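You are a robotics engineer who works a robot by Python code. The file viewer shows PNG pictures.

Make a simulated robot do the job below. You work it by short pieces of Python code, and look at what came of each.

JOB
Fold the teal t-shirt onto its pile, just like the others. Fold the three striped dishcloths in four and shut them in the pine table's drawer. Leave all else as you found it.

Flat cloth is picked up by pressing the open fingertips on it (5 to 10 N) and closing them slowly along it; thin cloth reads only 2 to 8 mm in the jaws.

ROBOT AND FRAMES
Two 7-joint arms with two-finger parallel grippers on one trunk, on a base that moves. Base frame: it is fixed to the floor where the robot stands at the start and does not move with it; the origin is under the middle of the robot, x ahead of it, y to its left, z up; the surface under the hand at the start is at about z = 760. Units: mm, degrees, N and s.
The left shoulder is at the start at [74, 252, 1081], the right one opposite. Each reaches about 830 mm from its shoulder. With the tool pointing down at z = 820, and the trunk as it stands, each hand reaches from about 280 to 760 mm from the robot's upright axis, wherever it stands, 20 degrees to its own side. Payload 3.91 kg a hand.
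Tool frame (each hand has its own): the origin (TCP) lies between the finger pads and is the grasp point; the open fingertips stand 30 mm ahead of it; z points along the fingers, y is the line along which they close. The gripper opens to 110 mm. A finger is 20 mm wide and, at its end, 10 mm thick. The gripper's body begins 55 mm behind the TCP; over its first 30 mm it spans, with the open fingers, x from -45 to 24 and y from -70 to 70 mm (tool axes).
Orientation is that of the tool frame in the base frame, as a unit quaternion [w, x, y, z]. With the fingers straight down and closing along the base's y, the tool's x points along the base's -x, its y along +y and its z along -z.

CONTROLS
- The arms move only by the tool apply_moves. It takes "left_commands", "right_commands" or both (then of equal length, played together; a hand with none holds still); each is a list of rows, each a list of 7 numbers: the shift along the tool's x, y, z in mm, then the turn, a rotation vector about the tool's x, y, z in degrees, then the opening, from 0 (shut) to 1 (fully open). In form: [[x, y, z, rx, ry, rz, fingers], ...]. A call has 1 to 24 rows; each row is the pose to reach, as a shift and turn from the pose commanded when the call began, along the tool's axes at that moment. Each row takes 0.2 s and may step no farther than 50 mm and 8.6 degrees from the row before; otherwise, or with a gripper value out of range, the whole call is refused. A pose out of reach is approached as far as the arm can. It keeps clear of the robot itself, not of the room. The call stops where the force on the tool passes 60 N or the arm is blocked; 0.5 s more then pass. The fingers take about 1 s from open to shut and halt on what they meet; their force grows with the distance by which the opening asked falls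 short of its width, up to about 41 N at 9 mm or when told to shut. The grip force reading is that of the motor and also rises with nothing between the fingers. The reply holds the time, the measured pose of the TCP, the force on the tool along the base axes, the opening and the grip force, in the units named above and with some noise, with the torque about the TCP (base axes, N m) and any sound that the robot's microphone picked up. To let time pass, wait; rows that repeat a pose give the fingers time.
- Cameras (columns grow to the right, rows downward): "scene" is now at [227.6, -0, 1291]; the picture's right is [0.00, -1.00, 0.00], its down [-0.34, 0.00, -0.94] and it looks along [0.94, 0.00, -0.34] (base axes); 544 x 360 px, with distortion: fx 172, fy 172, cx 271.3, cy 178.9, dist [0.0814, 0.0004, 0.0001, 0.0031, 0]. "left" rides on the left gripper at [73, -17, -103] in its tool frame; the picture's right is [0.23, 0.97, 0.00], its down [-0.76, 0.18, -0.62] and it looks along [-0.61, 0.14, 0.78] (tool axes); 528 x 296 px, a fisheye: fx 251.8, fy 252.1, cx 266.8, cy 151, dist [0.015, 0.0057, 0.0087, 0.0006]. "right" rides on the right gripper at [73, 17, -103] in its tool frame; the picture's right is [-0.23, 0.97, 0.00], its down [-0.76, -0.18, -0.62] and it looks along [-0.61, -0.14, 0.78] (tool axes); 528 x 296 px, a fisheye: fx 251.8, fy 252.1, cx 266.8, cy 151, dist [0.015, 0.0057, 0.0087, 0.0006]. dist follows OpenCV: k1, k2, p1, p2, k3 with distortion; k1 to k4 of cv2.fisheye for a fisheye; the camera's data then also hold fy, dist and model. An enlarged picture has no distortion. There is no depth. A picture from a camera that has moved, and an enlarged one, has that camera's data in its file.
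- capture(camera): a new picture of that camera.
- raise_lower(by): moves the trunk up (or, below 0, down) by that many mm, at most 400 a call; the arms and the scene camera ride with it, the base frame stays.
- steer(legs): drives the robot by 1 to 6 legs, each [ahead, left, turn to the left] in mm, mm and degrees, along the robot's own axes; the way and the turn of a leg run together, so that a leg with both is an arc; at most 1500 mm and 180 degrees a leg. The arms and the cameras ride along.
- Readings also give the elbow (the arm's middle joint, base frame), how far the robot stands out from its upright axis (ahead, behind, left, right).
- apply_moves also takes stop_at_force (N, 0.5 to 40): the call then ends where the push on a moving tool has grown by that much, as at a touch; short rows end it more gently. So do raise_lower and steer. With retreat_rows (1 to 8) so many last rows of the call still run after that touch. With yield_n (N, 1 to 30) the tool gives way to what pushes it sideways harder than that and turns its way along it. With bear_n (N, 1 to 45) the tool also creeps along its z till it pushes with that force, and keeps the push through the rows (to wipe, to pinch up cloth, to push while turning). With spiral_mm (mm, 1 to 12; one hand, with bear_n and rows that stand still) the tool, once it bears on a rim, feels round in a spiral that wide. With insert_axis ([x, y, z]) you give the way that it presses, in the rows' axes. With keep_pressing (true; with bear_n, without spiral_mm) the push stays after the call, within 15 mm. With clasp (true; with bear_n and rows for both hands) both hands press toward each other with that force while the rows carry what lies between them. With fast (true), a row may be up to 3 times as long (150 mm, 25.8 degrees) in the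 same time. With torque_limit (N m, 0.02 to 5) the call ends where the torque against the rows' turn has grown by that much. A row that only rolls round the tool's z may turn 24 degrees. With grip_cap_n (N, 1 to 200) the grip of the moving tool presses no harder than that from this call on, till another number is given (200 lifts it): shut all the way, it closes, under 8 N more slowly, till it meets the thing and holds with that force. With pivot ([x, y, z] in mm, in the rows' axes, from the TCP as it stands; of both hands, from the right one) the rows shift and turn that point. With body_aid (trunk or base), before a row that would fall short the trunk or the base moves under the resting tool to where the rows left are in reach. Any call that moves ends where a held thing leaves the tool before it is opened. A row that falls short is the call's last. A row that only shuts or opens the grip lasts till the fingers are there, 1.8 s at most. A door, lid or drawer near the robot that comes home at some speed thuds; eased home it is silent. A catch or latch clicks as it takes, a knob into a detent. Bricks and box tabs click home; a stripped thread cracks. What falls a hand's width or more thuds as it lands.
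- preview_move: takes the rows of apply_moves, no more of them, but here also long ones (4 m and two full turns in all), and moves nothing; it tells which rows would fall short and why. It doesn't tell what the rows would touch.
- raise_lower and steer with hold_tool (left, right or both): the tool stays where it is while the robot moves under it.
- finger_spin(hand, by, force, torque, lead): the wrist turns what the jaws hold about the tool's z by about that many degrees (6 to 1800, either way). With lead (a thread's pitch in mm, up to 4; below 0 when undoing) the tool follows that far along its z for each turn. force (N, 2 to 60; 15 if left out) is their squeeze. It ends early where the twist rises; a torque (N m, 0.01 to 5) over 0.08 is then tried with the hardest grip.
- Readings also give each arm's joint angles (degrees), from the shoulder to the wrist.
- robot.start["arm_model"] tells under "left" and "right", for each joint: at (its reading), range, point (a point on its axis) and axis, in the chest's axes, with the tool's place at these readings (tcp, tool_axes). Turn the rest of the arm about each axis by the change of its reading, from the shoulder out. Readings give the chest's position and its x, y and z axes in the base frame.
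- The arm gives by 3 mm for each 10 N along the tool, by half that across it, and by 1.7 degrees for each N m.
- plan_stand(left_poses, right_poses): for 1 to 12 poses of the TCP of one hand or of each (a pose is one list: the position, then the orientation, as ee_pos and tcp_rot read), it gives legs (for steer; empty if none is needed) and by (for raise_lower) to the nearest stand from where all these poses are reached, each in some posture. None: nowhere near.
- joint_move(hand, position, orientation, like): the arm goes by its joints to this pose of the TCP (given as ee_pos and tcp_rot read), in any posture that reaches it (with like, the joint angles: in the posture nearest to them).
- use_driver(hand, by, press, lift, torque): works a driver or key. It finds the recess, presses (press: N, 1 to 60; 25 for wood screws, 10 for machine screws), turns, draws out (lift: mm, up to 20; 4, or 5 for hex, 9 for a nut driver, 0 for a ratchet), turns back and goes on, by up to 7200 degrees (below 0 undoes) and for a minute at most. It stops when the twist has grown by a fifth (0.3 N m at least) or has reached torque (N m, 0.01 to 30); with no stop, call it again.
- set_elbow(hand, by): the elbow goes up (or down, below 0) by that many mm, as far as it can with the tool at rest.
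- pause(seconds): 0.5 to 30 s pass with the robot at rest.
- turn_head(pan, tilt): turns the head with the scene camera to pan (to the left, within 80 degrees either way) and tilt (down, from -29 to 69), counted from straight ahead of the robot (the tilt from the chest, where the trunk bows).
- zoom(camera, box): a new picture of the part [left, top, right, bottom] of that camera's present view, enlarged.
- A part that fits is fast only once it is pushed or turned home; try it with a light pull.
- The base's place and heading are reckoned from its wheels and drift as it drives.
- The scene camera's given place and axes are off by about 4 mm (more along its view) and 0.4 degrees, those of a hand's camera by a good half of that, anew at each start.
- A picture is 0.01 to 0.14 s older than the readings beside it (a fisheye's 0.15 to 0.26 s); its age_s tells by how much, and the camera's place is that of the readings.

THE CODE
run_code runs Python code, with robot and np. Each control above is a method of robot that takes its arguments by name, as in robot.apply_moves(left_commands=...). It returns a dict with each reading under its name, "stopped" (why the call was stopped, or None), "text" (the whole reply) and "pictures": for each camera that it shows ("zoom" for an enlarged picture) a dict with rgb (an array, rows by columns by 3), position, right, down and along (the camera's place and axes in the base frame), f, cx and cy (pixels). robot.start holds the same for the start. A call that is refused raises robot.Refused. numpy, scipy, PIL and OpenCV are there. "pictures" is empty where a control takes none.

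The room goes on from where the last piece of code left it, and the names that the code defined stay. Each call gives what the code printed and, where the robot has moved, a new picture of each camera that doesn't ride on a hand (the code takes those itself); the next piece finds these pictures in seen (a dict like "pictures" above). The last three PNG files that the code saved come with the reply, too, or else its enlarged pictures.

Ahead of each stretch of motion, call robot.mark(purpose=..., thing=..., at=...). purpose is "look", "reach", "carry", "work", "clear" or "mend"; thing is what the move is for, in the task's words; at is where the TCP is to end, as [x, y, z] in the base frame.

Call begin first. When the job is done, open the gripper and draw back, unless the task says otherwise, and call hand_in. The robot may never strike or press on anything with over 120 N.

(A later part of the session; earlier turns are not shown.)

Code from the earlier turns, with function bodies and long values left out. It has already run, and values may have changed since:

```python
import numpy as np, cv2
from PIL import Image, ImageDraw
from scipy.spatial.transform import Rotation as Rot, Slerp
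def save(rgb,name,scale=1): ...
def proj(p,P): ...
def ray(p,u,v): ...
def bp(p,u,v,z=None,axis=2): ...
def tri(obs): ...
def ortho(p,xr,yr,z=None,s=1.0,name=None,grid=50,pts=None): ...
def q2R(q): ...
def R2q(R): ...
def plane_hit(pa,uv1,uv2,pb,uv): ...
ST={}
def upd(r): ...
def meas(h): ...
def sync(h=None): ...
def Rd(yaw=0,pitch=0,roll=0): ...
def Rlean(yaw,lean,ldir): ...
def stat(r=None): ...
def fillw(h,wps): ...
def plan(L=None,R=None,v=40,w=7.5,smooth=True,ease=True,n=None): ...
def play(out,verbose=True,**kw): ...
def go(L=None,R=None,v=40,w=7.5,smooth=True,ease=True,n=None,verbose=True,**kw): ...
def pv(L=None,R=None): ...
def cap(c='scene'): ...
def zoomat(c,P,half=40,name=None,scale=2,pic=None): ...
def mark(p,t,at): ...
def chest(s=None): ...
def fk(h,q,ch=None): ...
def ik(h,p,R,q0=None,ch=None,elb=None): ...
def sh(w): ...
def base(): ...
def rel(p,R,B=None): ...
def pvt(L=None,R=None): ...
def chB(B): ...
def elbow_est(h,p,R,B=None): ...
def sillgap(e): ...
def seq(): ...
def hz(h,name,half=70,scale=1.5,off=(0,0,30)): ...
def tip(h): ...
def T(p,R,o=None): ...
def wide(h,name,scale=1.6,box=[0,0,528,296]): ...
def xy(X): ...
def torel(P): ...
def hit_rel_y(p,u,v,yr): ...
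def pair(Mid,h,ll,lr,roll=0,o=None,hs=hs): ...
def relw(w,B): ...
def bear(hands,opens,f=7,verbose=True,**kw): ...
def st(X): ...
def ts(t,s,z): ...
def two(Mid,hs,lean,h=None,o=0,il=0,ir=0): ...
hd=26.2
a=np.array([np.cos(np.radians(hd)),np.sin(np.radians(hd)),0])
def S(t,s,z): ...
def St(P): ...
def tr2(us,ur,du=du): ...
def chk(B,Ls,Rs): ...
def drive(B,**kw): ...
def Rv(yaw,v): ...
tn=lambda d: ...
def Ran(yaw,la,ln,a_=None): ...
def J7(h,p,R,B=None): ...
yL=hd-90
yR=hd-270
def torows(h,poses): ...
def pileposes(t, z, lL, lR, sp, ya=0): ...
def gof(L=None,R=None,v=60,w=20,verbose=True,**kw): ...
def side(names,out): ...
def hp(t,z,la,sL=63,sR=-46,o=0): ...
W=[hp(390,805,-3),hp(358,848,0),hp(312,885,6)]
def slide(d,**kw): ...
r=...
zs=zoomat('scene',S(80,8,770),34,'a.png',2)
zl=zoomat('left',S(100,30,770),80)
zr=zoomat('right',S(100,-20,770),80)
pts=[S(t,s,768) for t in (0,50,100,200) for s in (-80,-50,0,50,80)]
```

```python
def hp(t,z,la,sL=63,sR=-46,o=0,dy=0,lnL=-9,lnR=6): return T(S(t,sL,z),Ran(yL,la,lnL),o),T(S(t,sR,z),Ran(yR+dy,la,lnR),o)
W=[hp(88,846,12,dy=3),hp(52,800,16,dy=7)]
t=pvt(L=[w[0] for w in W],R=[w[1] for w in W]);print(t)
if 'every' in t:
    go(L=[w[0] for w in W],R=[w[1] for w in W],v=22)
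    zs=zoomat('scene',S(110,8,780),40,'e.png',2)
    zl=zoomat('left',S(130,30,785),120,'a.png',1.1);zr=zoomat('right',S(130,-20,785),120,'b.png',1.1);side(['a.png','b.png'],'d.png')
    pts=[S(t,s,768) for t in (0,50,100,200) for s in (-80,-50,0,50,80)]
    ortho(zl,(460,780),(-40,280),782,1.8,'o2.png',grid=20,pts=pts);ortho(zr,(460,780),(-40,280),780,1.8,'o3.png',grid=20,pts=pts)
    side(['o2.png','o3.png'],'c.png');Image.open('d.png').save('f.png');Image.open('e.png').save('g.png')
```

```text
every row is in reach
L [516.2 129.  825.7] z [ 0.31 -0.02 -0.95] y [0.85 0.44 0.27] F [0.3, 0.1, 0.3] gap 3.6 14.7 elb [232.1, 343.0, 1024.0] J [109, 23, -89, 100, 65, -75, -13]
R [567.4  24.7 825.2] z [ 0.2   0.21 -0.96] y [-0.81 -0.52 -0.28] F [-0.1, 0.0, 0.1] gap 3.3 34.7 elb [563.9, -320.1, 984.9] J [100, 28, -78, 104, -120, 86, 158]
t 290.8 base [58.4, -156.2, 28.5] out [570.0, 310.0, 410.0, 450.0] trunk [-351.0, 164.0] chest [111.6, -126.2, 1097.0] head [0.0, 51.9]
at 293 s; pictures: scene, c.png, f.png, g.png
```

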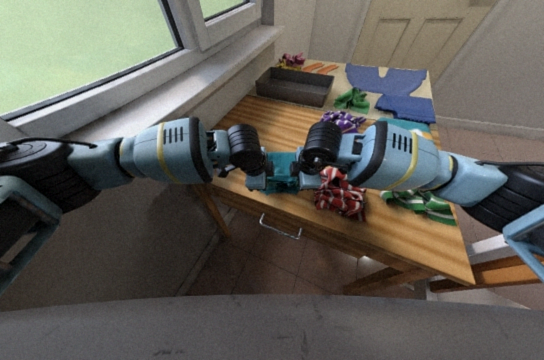

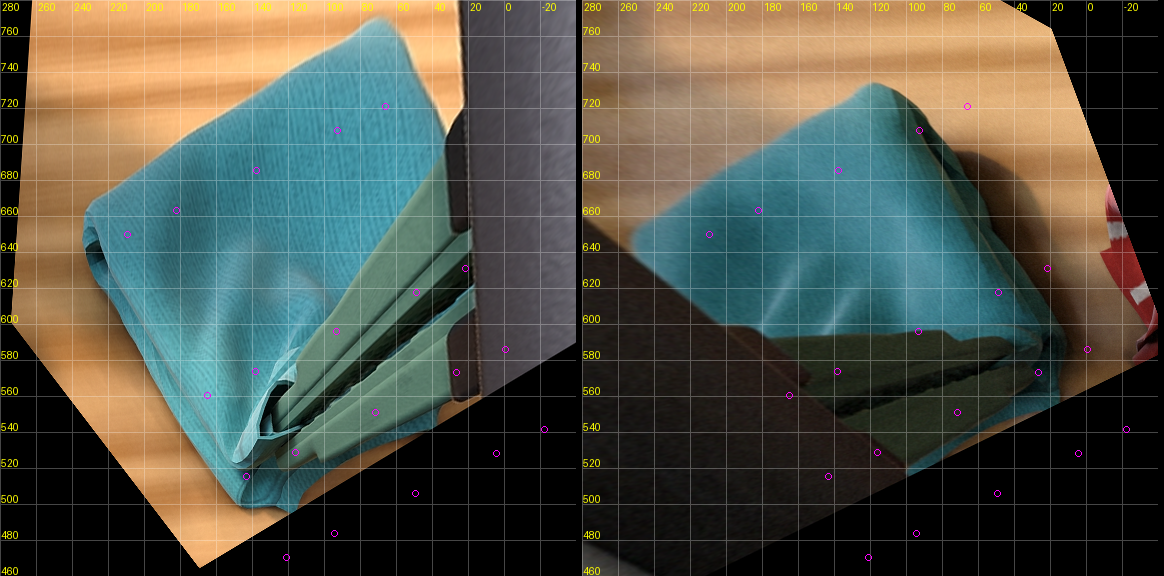

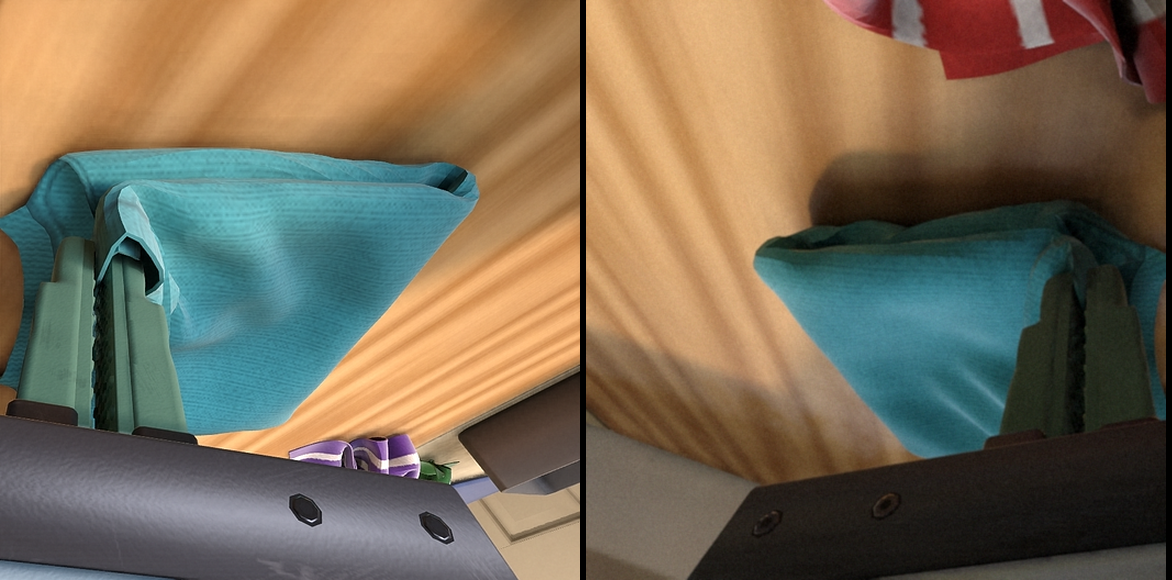

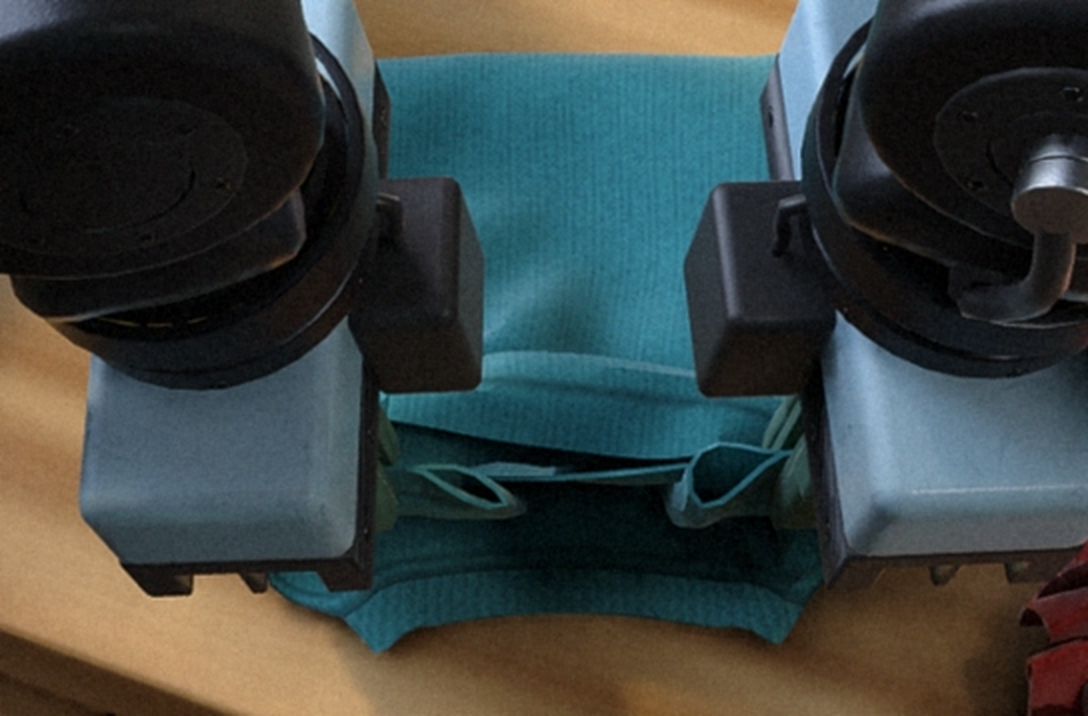

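```python
W=[hp(50,798,16,o=0.08,dy=7),hp(46,800,16,o=0.14,dy=7),hp(39,812,15,o=0.18,dy=7),hp(34,830,14,o=0.24,dy=7),hp(34,845,12,o=0.36,dy=7),hp(36,848,10,o=0.46,dy=7)]
mark('reach','folded t-shirt, all layers at its open end',W[-1][1][0])
play({'L':[w[0] for w in W],'R':[w[1] for w in W]})
zs=zoomat('scene',S(100,8,780),40,'e.png',2)
zl=zoomat('left',S(70,50,780),85,'a.png',1.1);zr=zoomat('right',S(70,-40,780),85,'b.png',1.1);side(['a.png','b.png'],'d.png')
pts=[S(t,s,768) for t in (0,25,50,100,200) for s in (-80,-50,0,50,80)]
ortho(zl,(470,660),(0,220),772,2.6,'o2.png',grid=20,pts=pts);ortho(zr,(490,680),(-30,190),768,2.6,'o3.png',grid=20,pts=pts)
side(['o2.png','o3.png'],'c.png');Image.open('d.png').save('f.png');Image.open('e.png').save('g.png')
```

```text
L [505.2 122.8 874.2] z [ 0.22 -0.06 -0.97] y [0.88 0.45 0.17] F [-0.2, 0.0, -0.1] gap 50.7 0.1 elb [236.1, 343.8, 1046.2] J [113, 23, -84, 100, 76, -81, -15]
R [555.   19.6 874.1] z [ 0.11  0.17 -0.98] y [-0.83 -0.53 -0.18] F [0.0, -0.2, -0.2] gap 50.4 0.0 elb [571.2, -314.1, 1010.0] J [104, 28, -75, 105, -110, 92, 158]
t 294.2 base [58.4, -156.2, 28.5] out [570.0, 310.0, 410.0, 450.0] trunk [-351.0, 164.0] chest [111.7, -126.2, 1096.2] head [0.0, 51.9]
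at 294 s; pictures: scene, c.png, f.png, g.png
```

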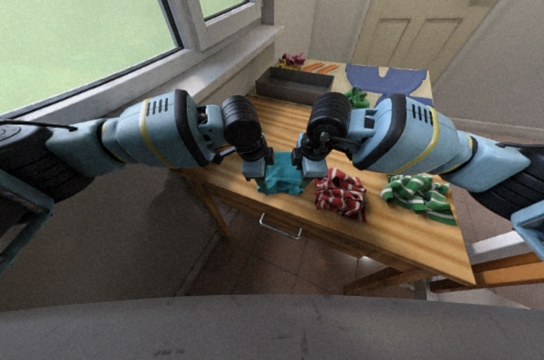

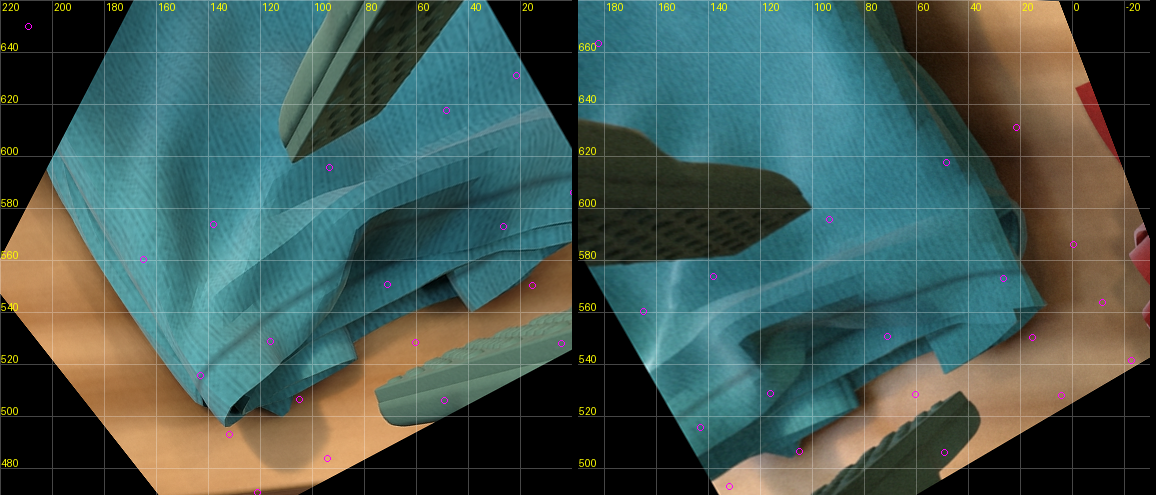

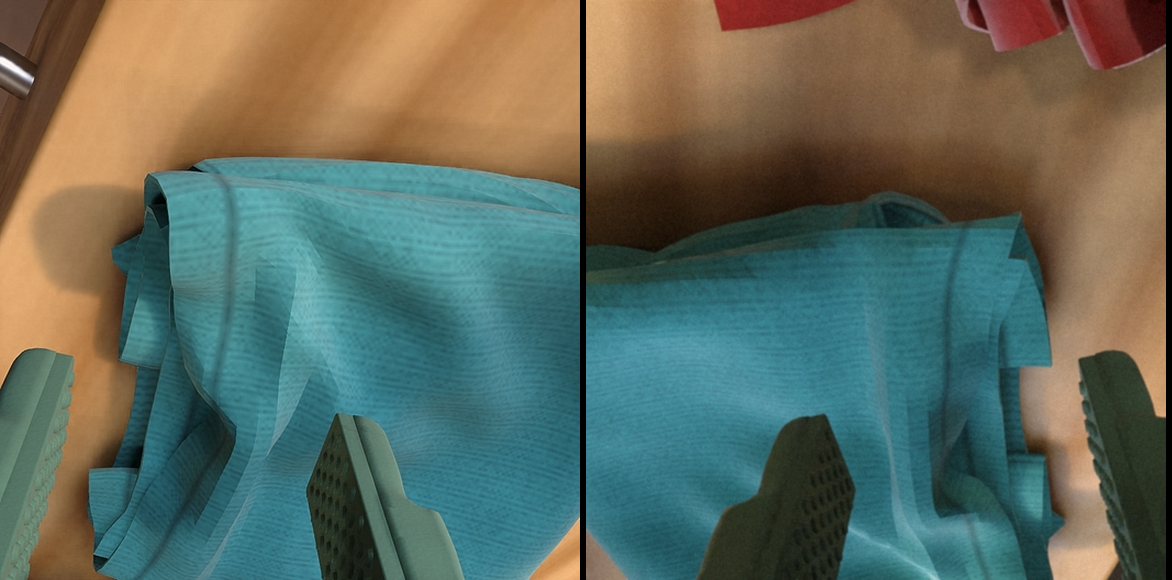

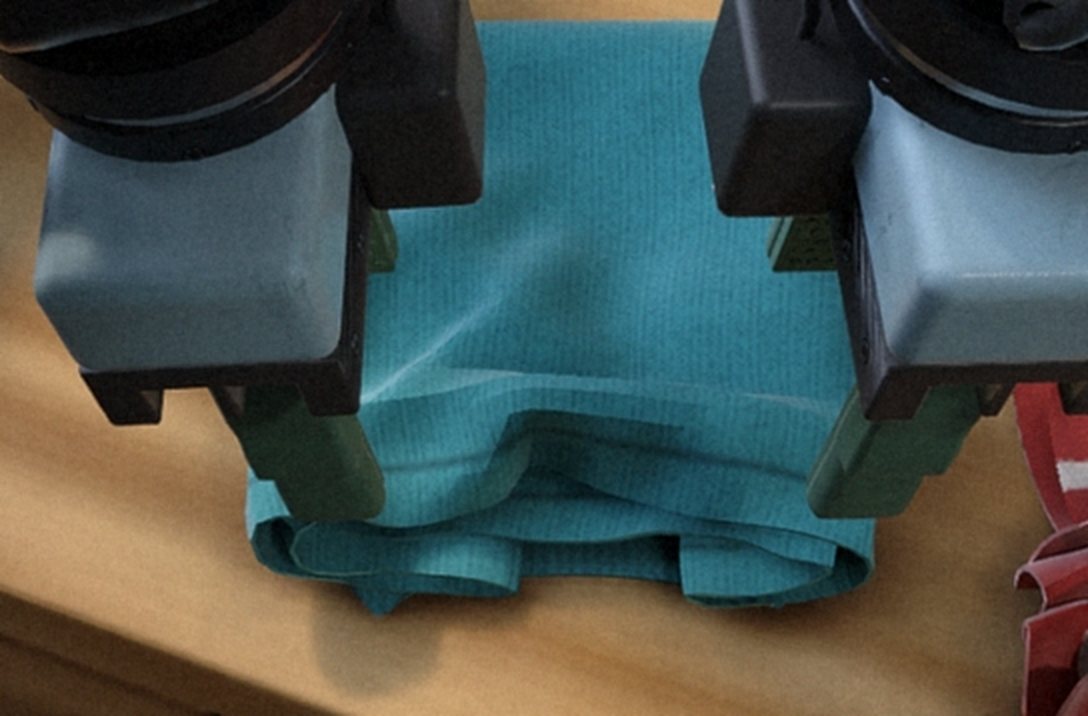

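```python
gL=T(S(40,61,790),Ran(yL,9,-8),0.46);gR=T(S(45,-40,786),Ran(yR+5,9,5),0.46)
t=pvt(L=[gL],R=[gR]);print(t)
if 'every' in t:
    r=go(L=[gL],R=[gR],v=22,verbose=False)
    print(sillgap(np.array(ST['left_elbow'])))
    if not r['bad']:
        mark('work','pinch all layers of the folded t-shirt',gR[0])
        bear('LR',[.46]*7,9)
        print(St(tip('L')),St(tip('R')),sillgap(np.array(ST['left_elbow'])))
        hz('L','a.png',65,1.1);hz('R','b.png',65,1.1);side(['a.png','b.png'],'d.png')
        zoomat('scene',S(40,8,775),26,'c.png',2)
```

```text
every row is in reach
92.1244215734894
L [513.4 122.5 799.7] z [ 0.19 -0.06 -0.98] y [0.88 0.45 0.15] F [-1.8, 2.5, 9.9] gap 50.4 0.0 elb [240.9, 329.9, 1010.0] J [107, 20, -89, 93, 71, -76, -17]
R [562.7  31.2 796.5] z [ 0.1   0.15 -0.98] y [-0.85 -0.51 -0.16] F [-1.0, -2.3, 8.4] gap 50.7 0.6 elb [559.0, -303.8, 973.0] J [98, 25, -78, 97, -116, 86, 156]
t 297.5 base [58.3, -156.2, 28.5] out [580.0, 310.0, 400.0, 440.0] trunk [-351.0, 164.0] chest [110.7, -127.0, 1096.6] head [0.0, 51.9]
[ 43.2  58.9 773.3] [ 47.3 -38.8 769.9] 91.5353567767669
at 301 s; pictures: scene, b.png, d.png, c.png
```

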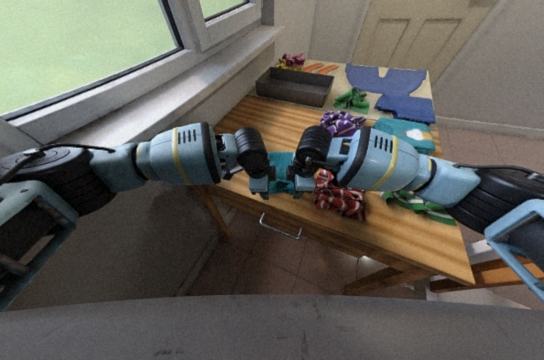

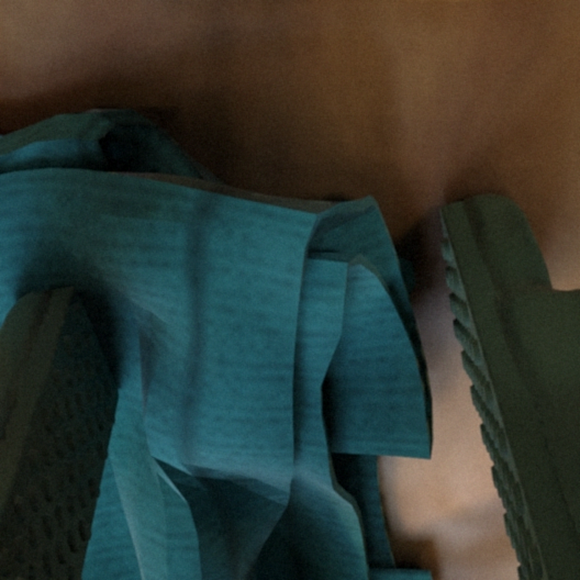

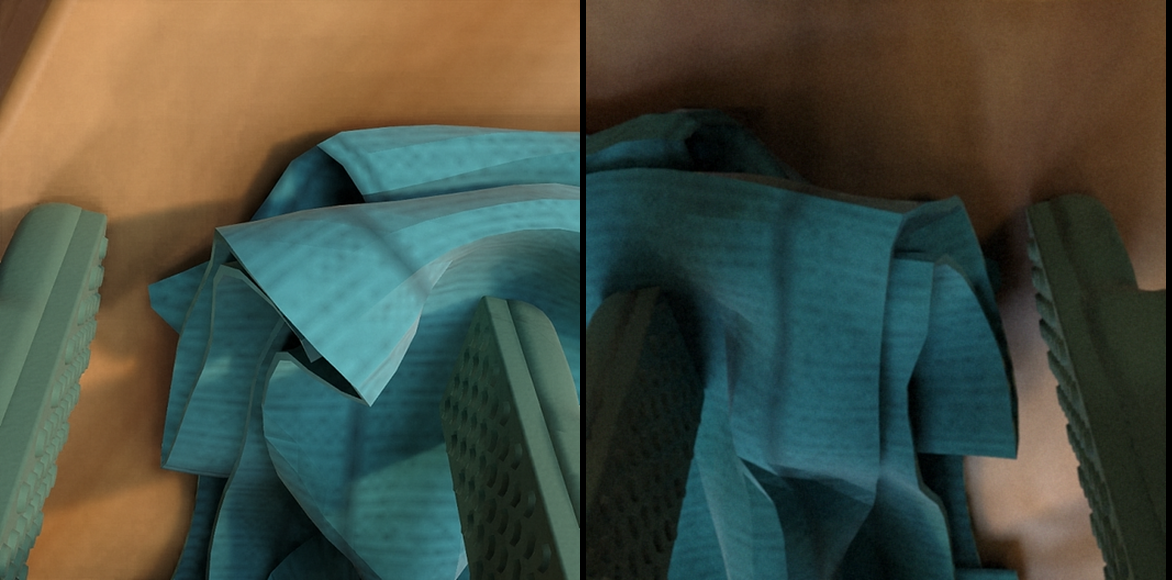

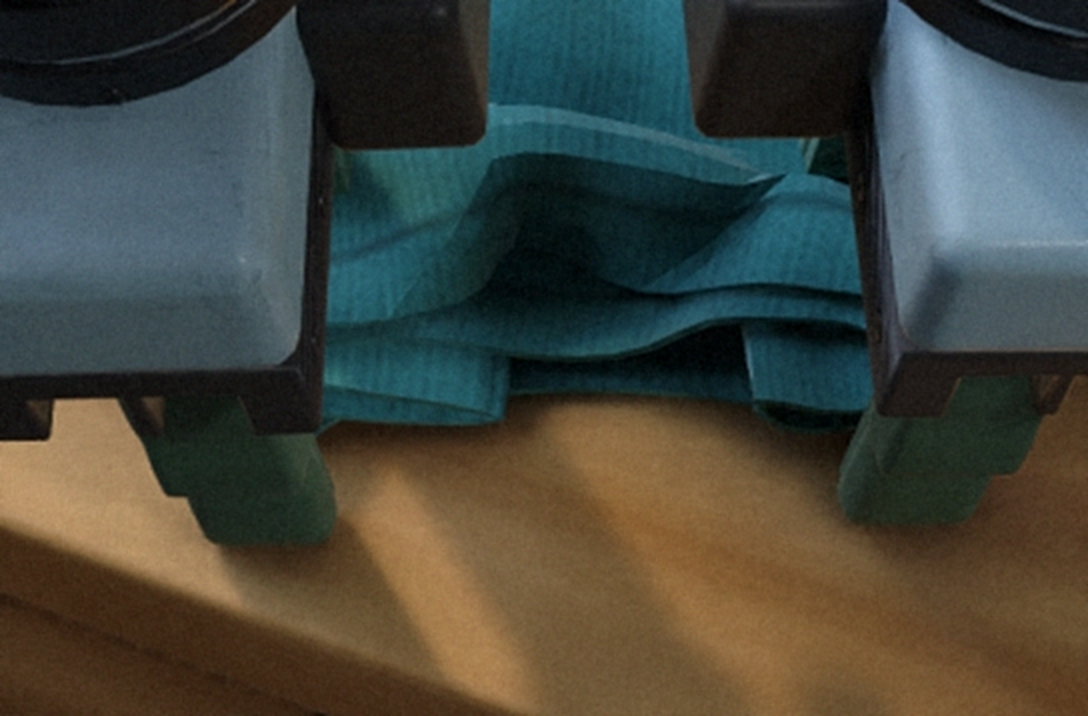

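```python
bear('LR',[.46,.42,.38,.34,.30,.26,.22,.18,.14,.10,.05,0,0,0],9)
print(St(tip('L')),St(tip('R')))
hz('L','a.png',65,1.1);hz('R','b.png',65,1.1);side(['a.png','b.png'],'d.png')
zoomat('scene',S(40,8,775),26,'c.png',2)
```

```text
L [514.5 121.2 799.4] z [ 0.21 -0.06 -0.98] y [0.88 0.44 0.16] F [1.8, -0.7, 8.6] gap 7.5 13.1 elb [239.7, 329.9, 1009.0] J [106, 20, -89, 94, 70, -76, -17]
R [563.8  32.6 796.5] z [ 0.1   0.15 -0.98] y [-0.85 -0.51 -0.17] F [0.6, 1.5, 9.3] gap 8.1 9.9 elb [557.9, -304.0, 972.0] J [98, 25, -78, 97, -117, 85, 156]
t 313.6 base [58.4, -156.2, 28.5] out [580.0, 310.0, 400.0, 440.0] trunk [-351.0, 164.0] chest [111.0, -127.0, 1096.5] head [0.0, 51.9]
[ 44.  57. 773.] [ 49.1 -37.9 770. ]
at 314 s; pictures: scene, b.png, d.png, c.png
```

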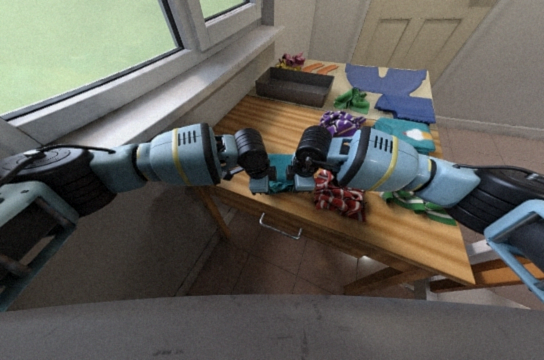

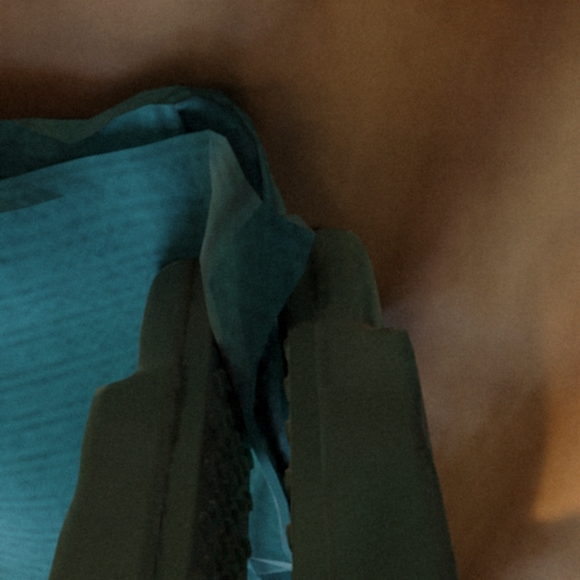

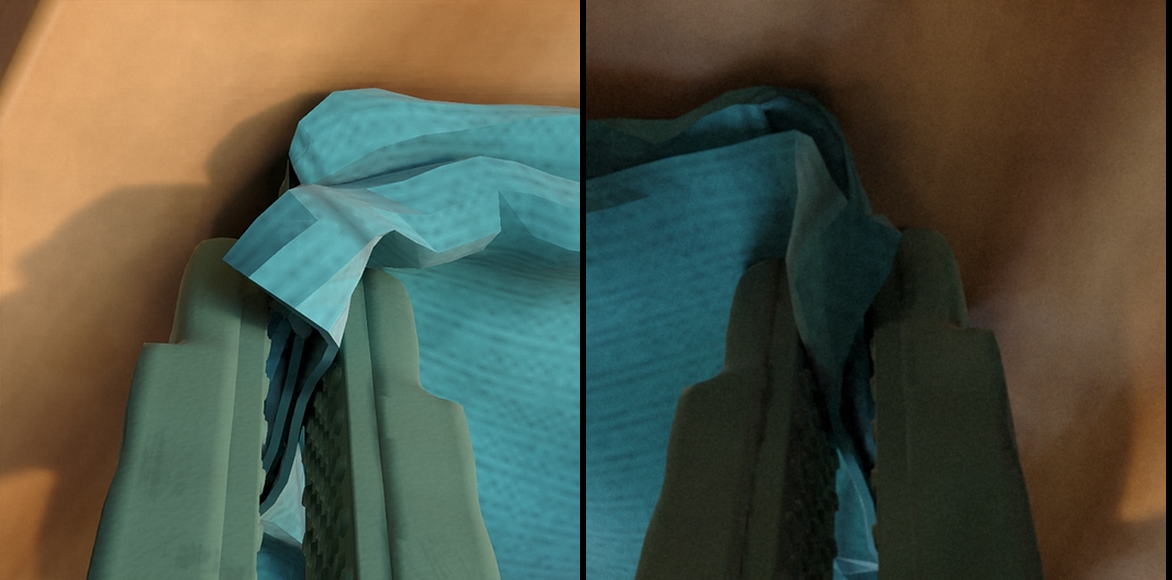

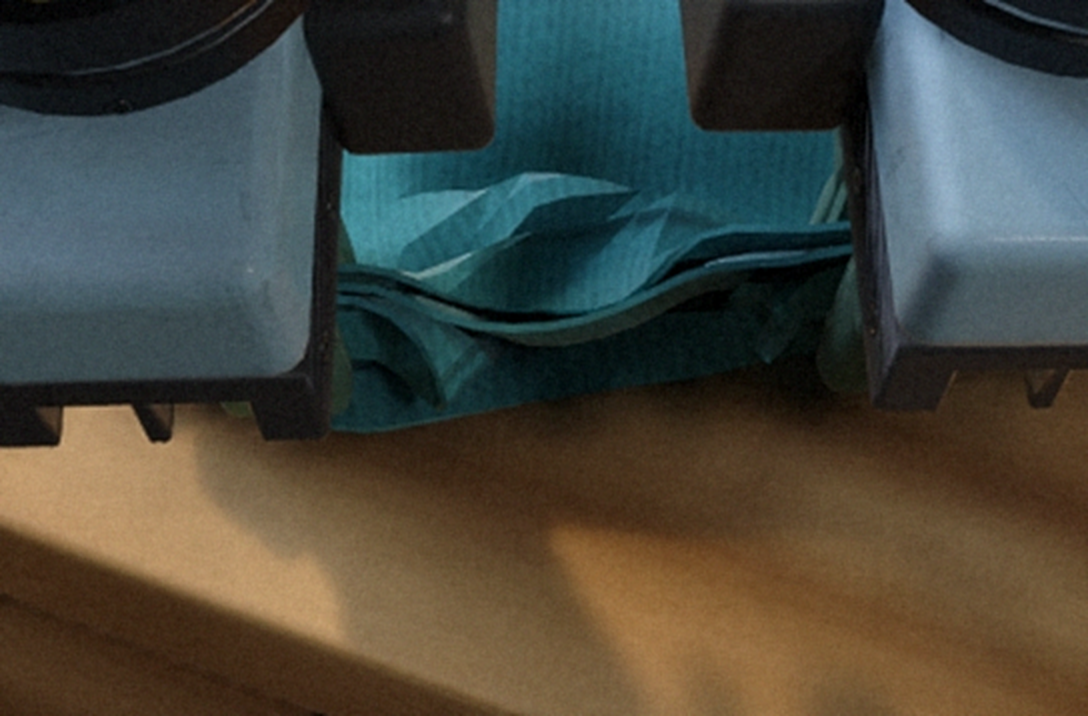

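```python
def hq(t,z,la,o=0,dy=5,lnL=-8,lnR=5,s0=0): return T(S(t,57+s0,z),Ran(yL,la,lnL),o),T(S(t+3,-39+s0,z-3),Ran(yR+dy,la,lnR),o)
W=[hq(52,800,8),hq(82,850,5)]
mark('carry','folded t-shirt to its pile',ts(25,52,840))
go(L=[w[0] for w in W],R=[w[1] for w in W],v=18)
hz('L','a.png',75,1.1);hz('R','b.png',75,1.1);side(['a.png','b.png'],'d.png')
zoomat('scene',S(90,8,815),34,'c.png',2)
```

```text
off L 6.1 0.6
off R 5.6 0.5
L [550.7 139.4 870.6] z [ 0.13 -0.09 -0.99] y [0.89 0.44 0.08] F [0.2, -0.2, -0.1] gap 6.3 6.5 elb [262.3, 316.1, 1044.0] J [112, 16, -83, 82, 81, -84, -27]
R [597.8  48.8 868.2] z [ 0.04  0.11 -0.99] y [-0.86 -0.51 -0.09] F [-0.1, 0.2, -0.4] gap 6.9 6.2 elb [566.0, -275.9, 1012.1] J [105, 21, -73, 87, -107, 93, 149]
t 315.5 base [58.3, -156.2, 28.5] out [620.0, 310.0, 380.0, 420.0] trunk [-351.0, 164.0] chest [111.7, -126.5, 1096.4] head [0.0, 51.9]
at 316 s; pictures: scene, b.png, d.png, c.png
```

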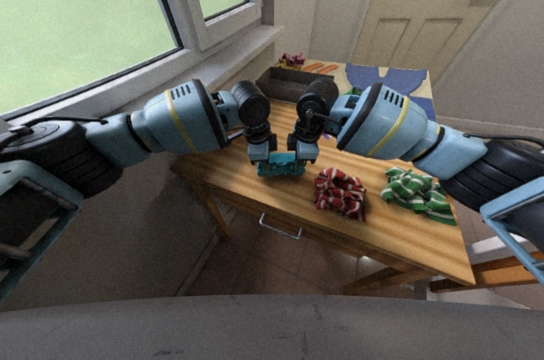

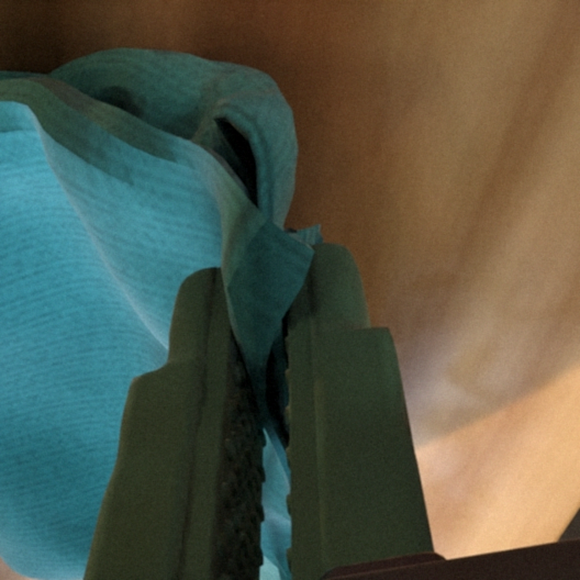

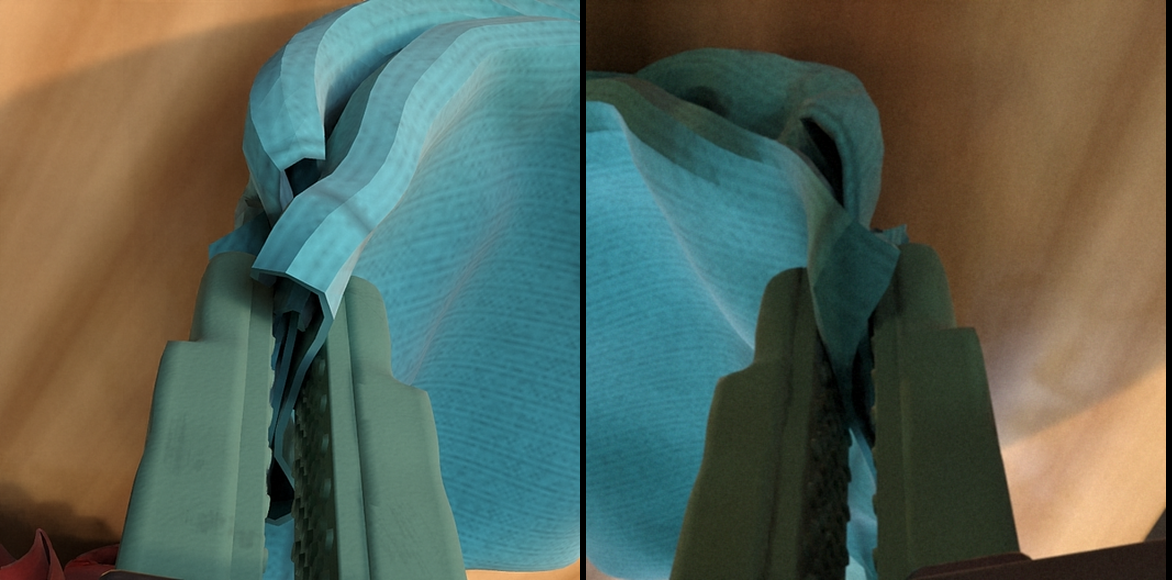

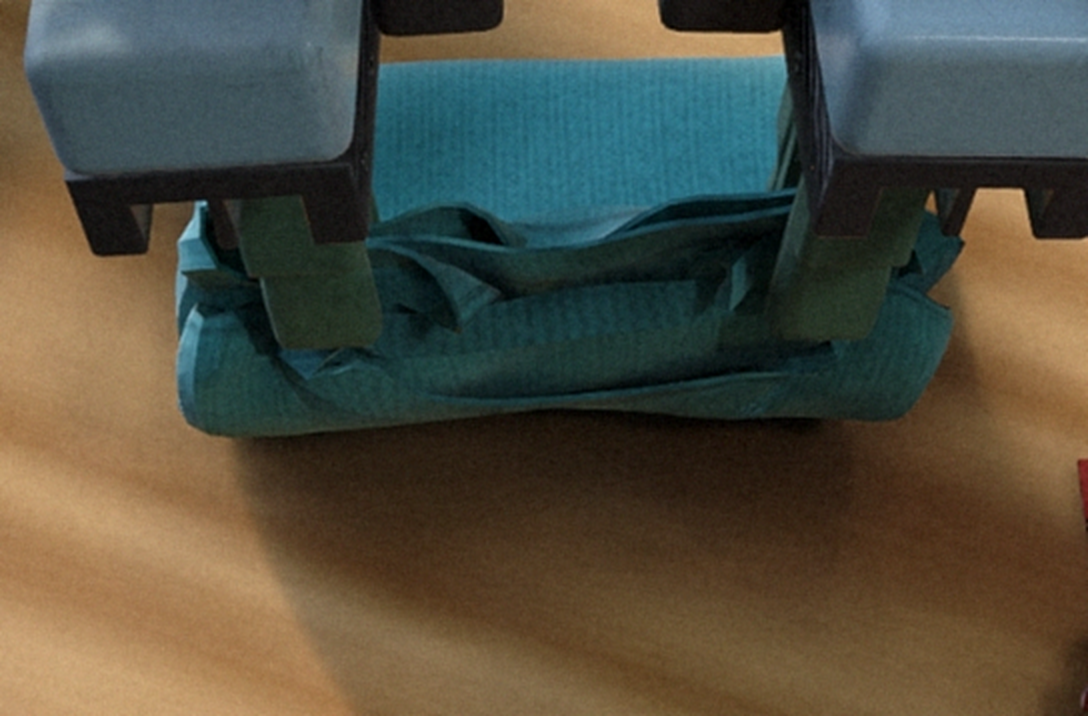

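```python
def hv(d): return np.array([np.cos(np.radians(d)),np.sin(np.radians(d)),0])
def duo(M,psi,uL,uR,wL,wR,hs=48,o=0,dy=0):
    u=hv(psi);w=hv(psi+90);M=np.asarray(M,float)
    return T(M-hs*u,Rv(psi,tn(uL)*u+tn(wL)*w),o),T(M+hs*u-[0,0,3],Rv(psi-180+dy,tn(uR)*u+tn(wR)*w),o)
BP=(372,-100,-13)
b0,h0=base();dH=h0-BP[2]
s0=duo(ts(185,0,1030),9.5,34,28,-16,16)
s0r=[relw(x,BP) for x in s0]
Mend=rel(ts(185,0,1030),Rd(0),BP)[0];print(Mend)
M0=S(125,9,1030);p0=hd-90;p1=9.5+dH
Wl=[duo(S(112,9,915),p0,8,-5,4,4,dy=5),duo(S(122,9,1000),p0+4,8,-5,4,5,dy=4)]
for f in (0.25,0.5,0.75):
    Wl.append(duo(M0+(Mend-M0)*f,p0+(p1-p0)*f,8+26*f,-5+33*f,4-20*f,4+12*f,dy=4*(1-f)))
Wl.append(tuple(s0r))
print(pvt(L=[w[0] for w in Wl],R=[w[1] for w in Wl]))
chk((b0[0],b0[1],h0),[w[0] for w in Wl],[w[1] for w in Wl])
Wp=[duo(ts(185,0,965),9.5,34,28,-16,16),duo(ts(110,0,890),9.5,33,28,-26,6),duo(ts(25,0,822),9.5,32,27,-34,-4)]
print(pvt(L=[w[0] for w in Wl]+[relw(w[0],BP) for w in Wp],R=[w[1] for w in Wl]+[relw(w[1],BP) for w in Wp]))
```

```text
[ 681.69501588   98.30262799 1030.        ]
every row is in reach
(np.float64(58.3), np.float64(-156.2), 28.5) L d553 w(592,50) sg185 | L d570 w(596,49) sg230 | L d567 w(587,53) sg240 | L d540 w(552,38) sg232 | L d525 w(514,-10) sg239 | L d554 w(497,-91) sg279 | R d534 w(586,-95) | R d556 w(597,-96) | R d591 w(622,-84) | R d593 w(626,-85) | R d586 w(628,-106) | R d590 w(643,-142)
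every row is in reach
at 316 s; pictures: scene
```

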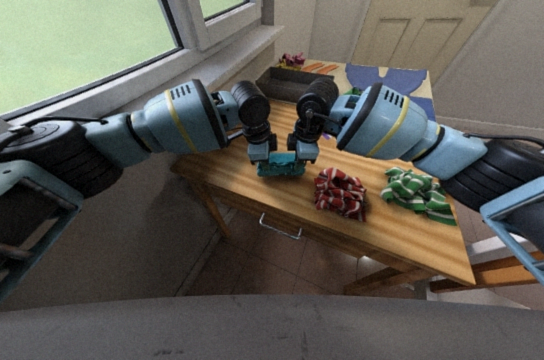

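```python
r=go(L=[w[0] for w in Wl],R=[w[1] for w in Wl],v=30,w=6.5)
hz('L','a.png',120,1.1,off=(0,0,70));hz('R','b.png',120,1.1,off=(0,0,70));side(['a.png','b.png'],'d.png')
zoomat('scene',Mend-[0,0,80],50,'c.png',2)
```

```text
L [ 637.2   52.8 1050.9] z [ 0.52  0.28 -0.8 ] y [-0.71  0.67 -0.23] F [-0.1, 0.7, -0.4] gap 6.0 5.6 elb [317.1, 208.9, 1153.1] J [131, -4, -83, 72, 63, -89, 97]
R [ 709.7  122.3 1049.6] z [ 0.09  0.51 -0.85] y [ 0.79 -0.56 -0.25] F [-0.6, -0.4, -0.7] gap 6.9 4.6 elb [563.0, -237.0, 1111.8] J [123, 15, -68, 57, -94, 79, 18]
t 321.8 base [58.3, -156.2, 28.5] out [760.0, 310.0, 310.0, 390.0] trunk [-351.0, 164.0] chest [111.7, -126.2, 1095.9] head [0.0, 51.9]
at 322 s; pictures: scene, b.png, d.png, c.png
```

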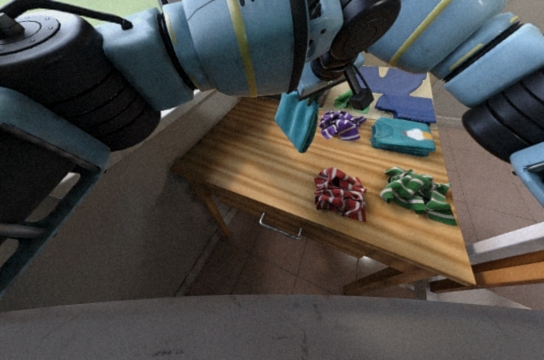

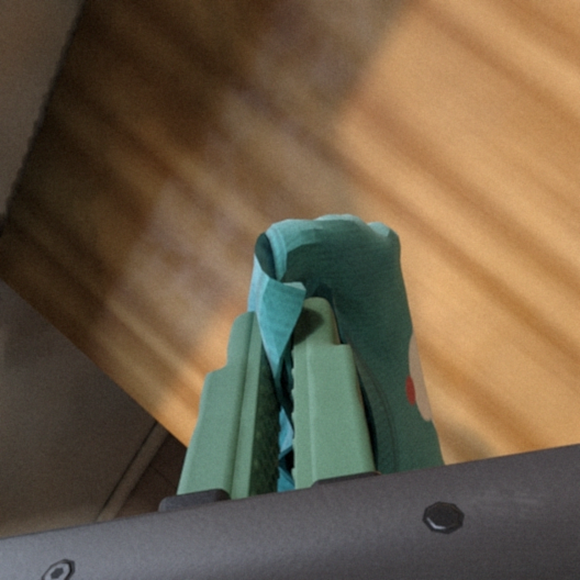

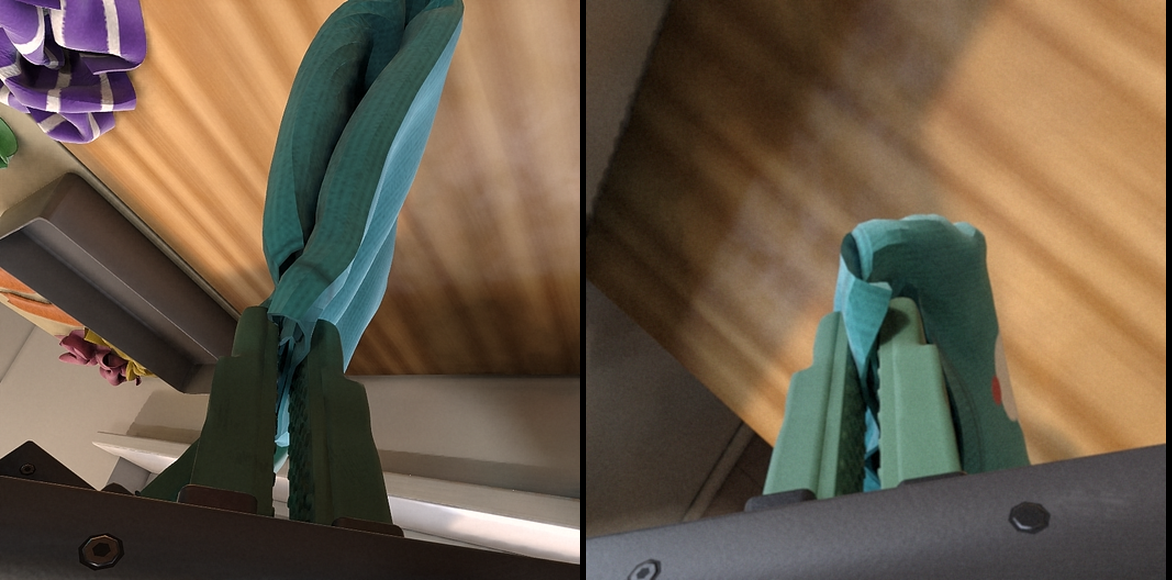

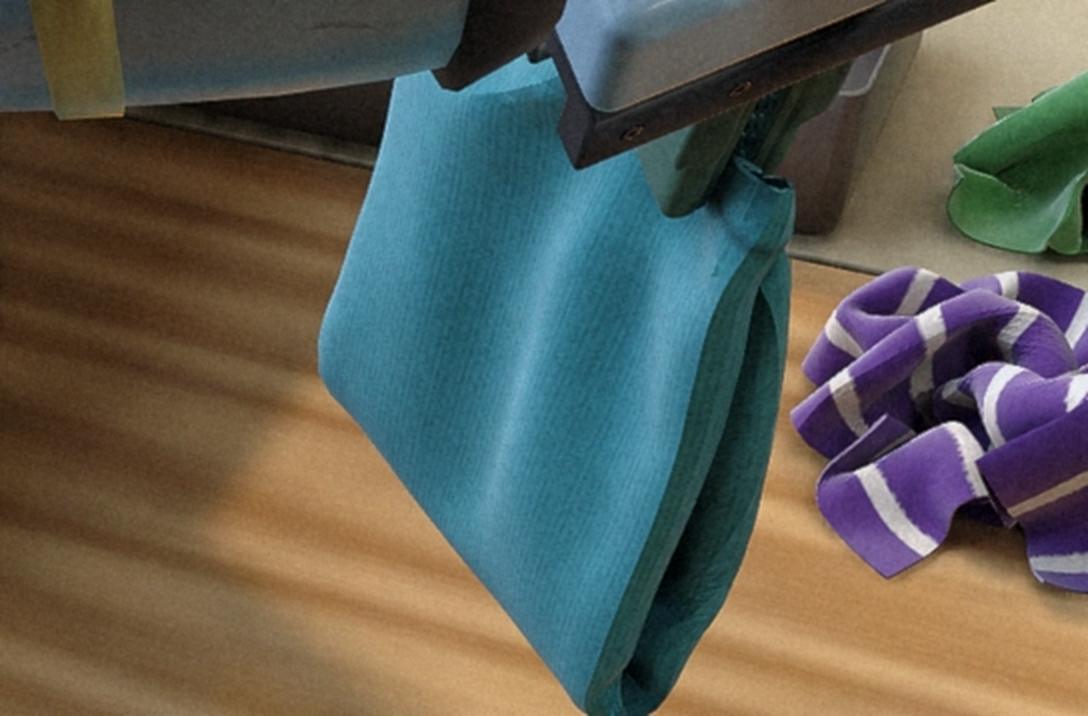

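```python
zp0=zoomat('scene',ts(95,0,798),30,'a.png',2)
drive(BP)
print(tip('L'),tip('R'))
zp=zoomat('scene',ts(95,0,798),55,'c.png',2)
zl=wide('L','a2.png',1.1);zr=wide('R','b.png',1.1);side(['a2.png','b.png'],'d.png');Image.open('c.png').save('e.png');Image.open('a.png').save('f.png')
```

```text
L [ 938.6 -330.8 1051.8] z [ 0.58 -0.14 -0.8 ] y [-0.08  0.97 -0.23] F [0.4, 0.6, -0.4] gap 6.0 6.2 elb [805.0, -0.9, 1153.0] J [131, -4, -83, 71, 63, -89, 97]
R [1038.6 -327.8 1049.6] z [ 0.41  0.31 -0.86] y [ 0.21 -0.95 -0.24] F [-0.5, -0.1, -0.5] gap 6.9 5.7 elb [690.2, -496.2, 1113.0] J [123, 14, -68, 57, -94, 79, 18]
t 325.2 base [371.1, -100.4, -13.8] out [760.0, 310.0, 310.0, 390.0] trunk [-350.0, 165.0] chest [427.7, -113.3, 1095.9] head [0.0, 51.9]
[ 954.18103748 -334.60773349 1030.08059769] [1049.57454284 -319.39931594 1026.40543346]
at 326 s; pictures: scene, d.png, e.png, f.png
```

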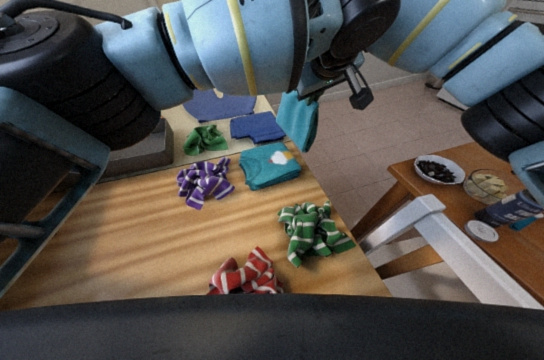

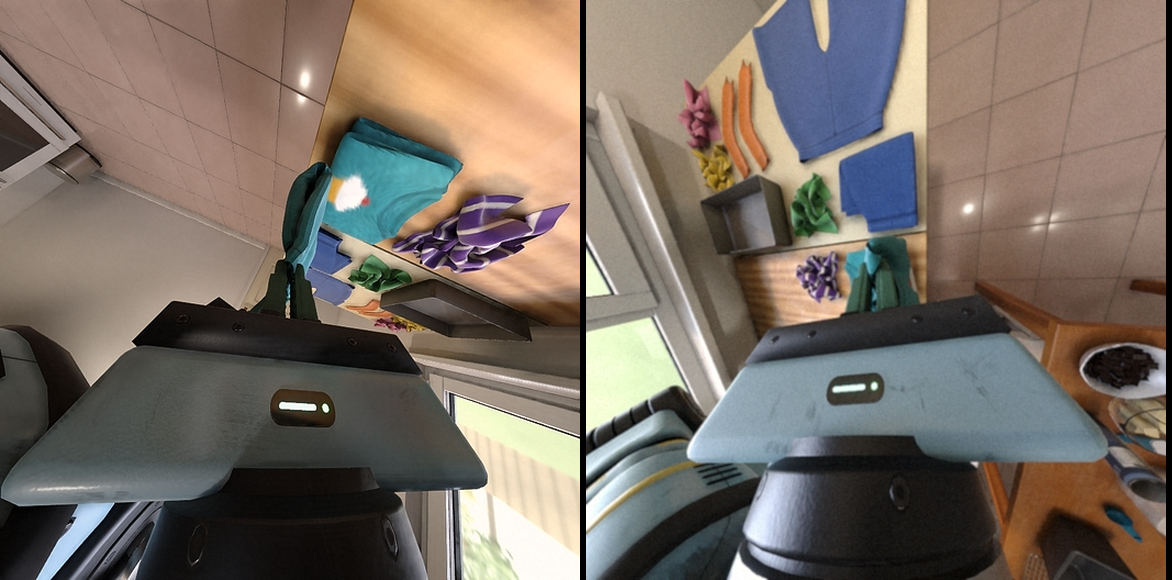

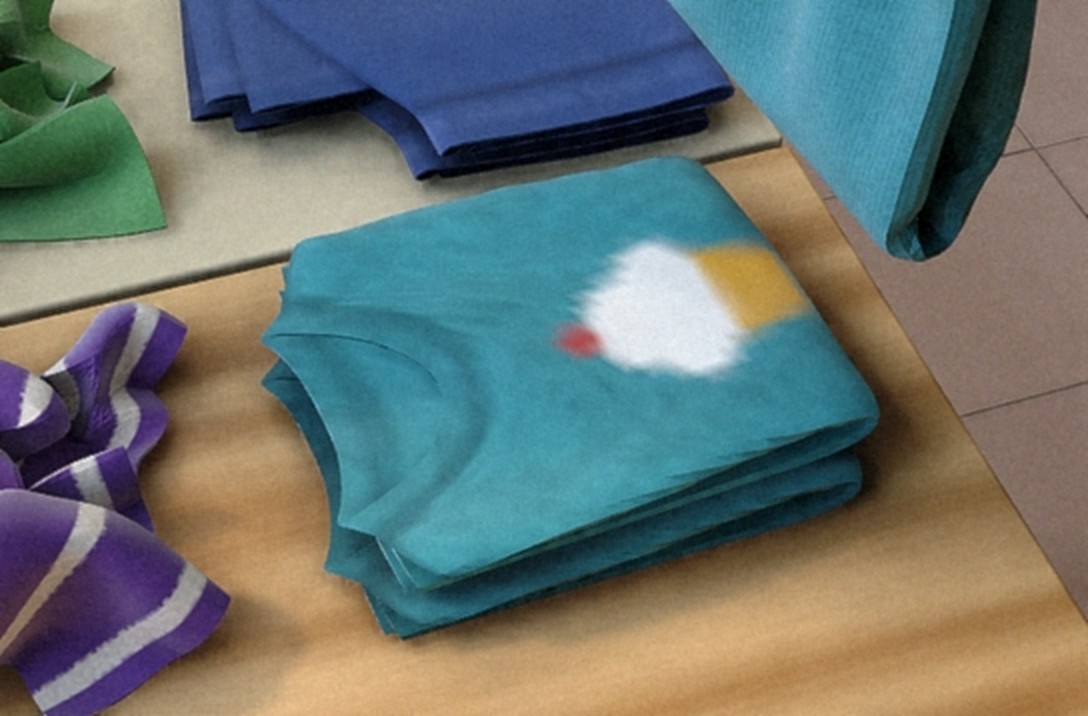

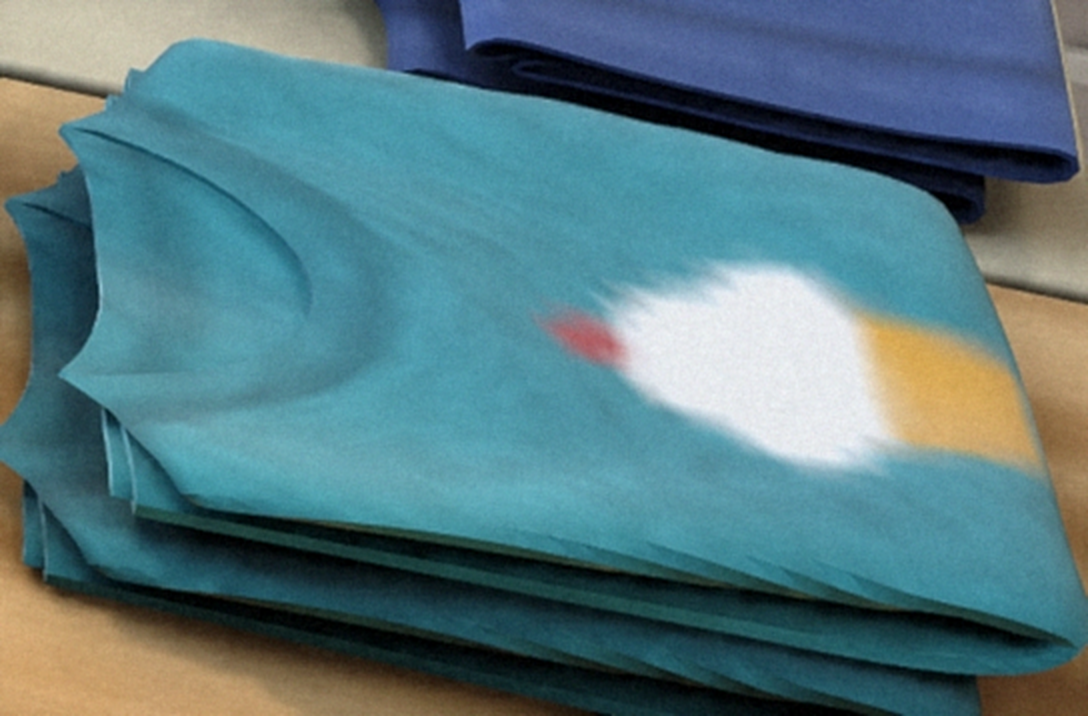

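```python
zl=zoomat('left',ts(110,0,805),95,'a.png',1.8)
ortho(zp,(880,1130),(-380,-100),798,2.2,'o.png',grid=20,pts=[ts(t,s,798) for t in (0,100,195) for s in (-80,0,80)])
ortho(zl,(880,1130),(-380,-100),800,2.2,'o2.png',grid=20,pts=[ts(t,s,798) for t in (0,100,195) for s in (-80,0,80)])
side(['o.png','o2.png'],'c.png');Image.open('a.png').save('d.png')
zh=zoomat('scene',[1000,-328,920],42,'e.png',2)
```

```text
at 326 s; pictures: c.png, d.png, e.png
```

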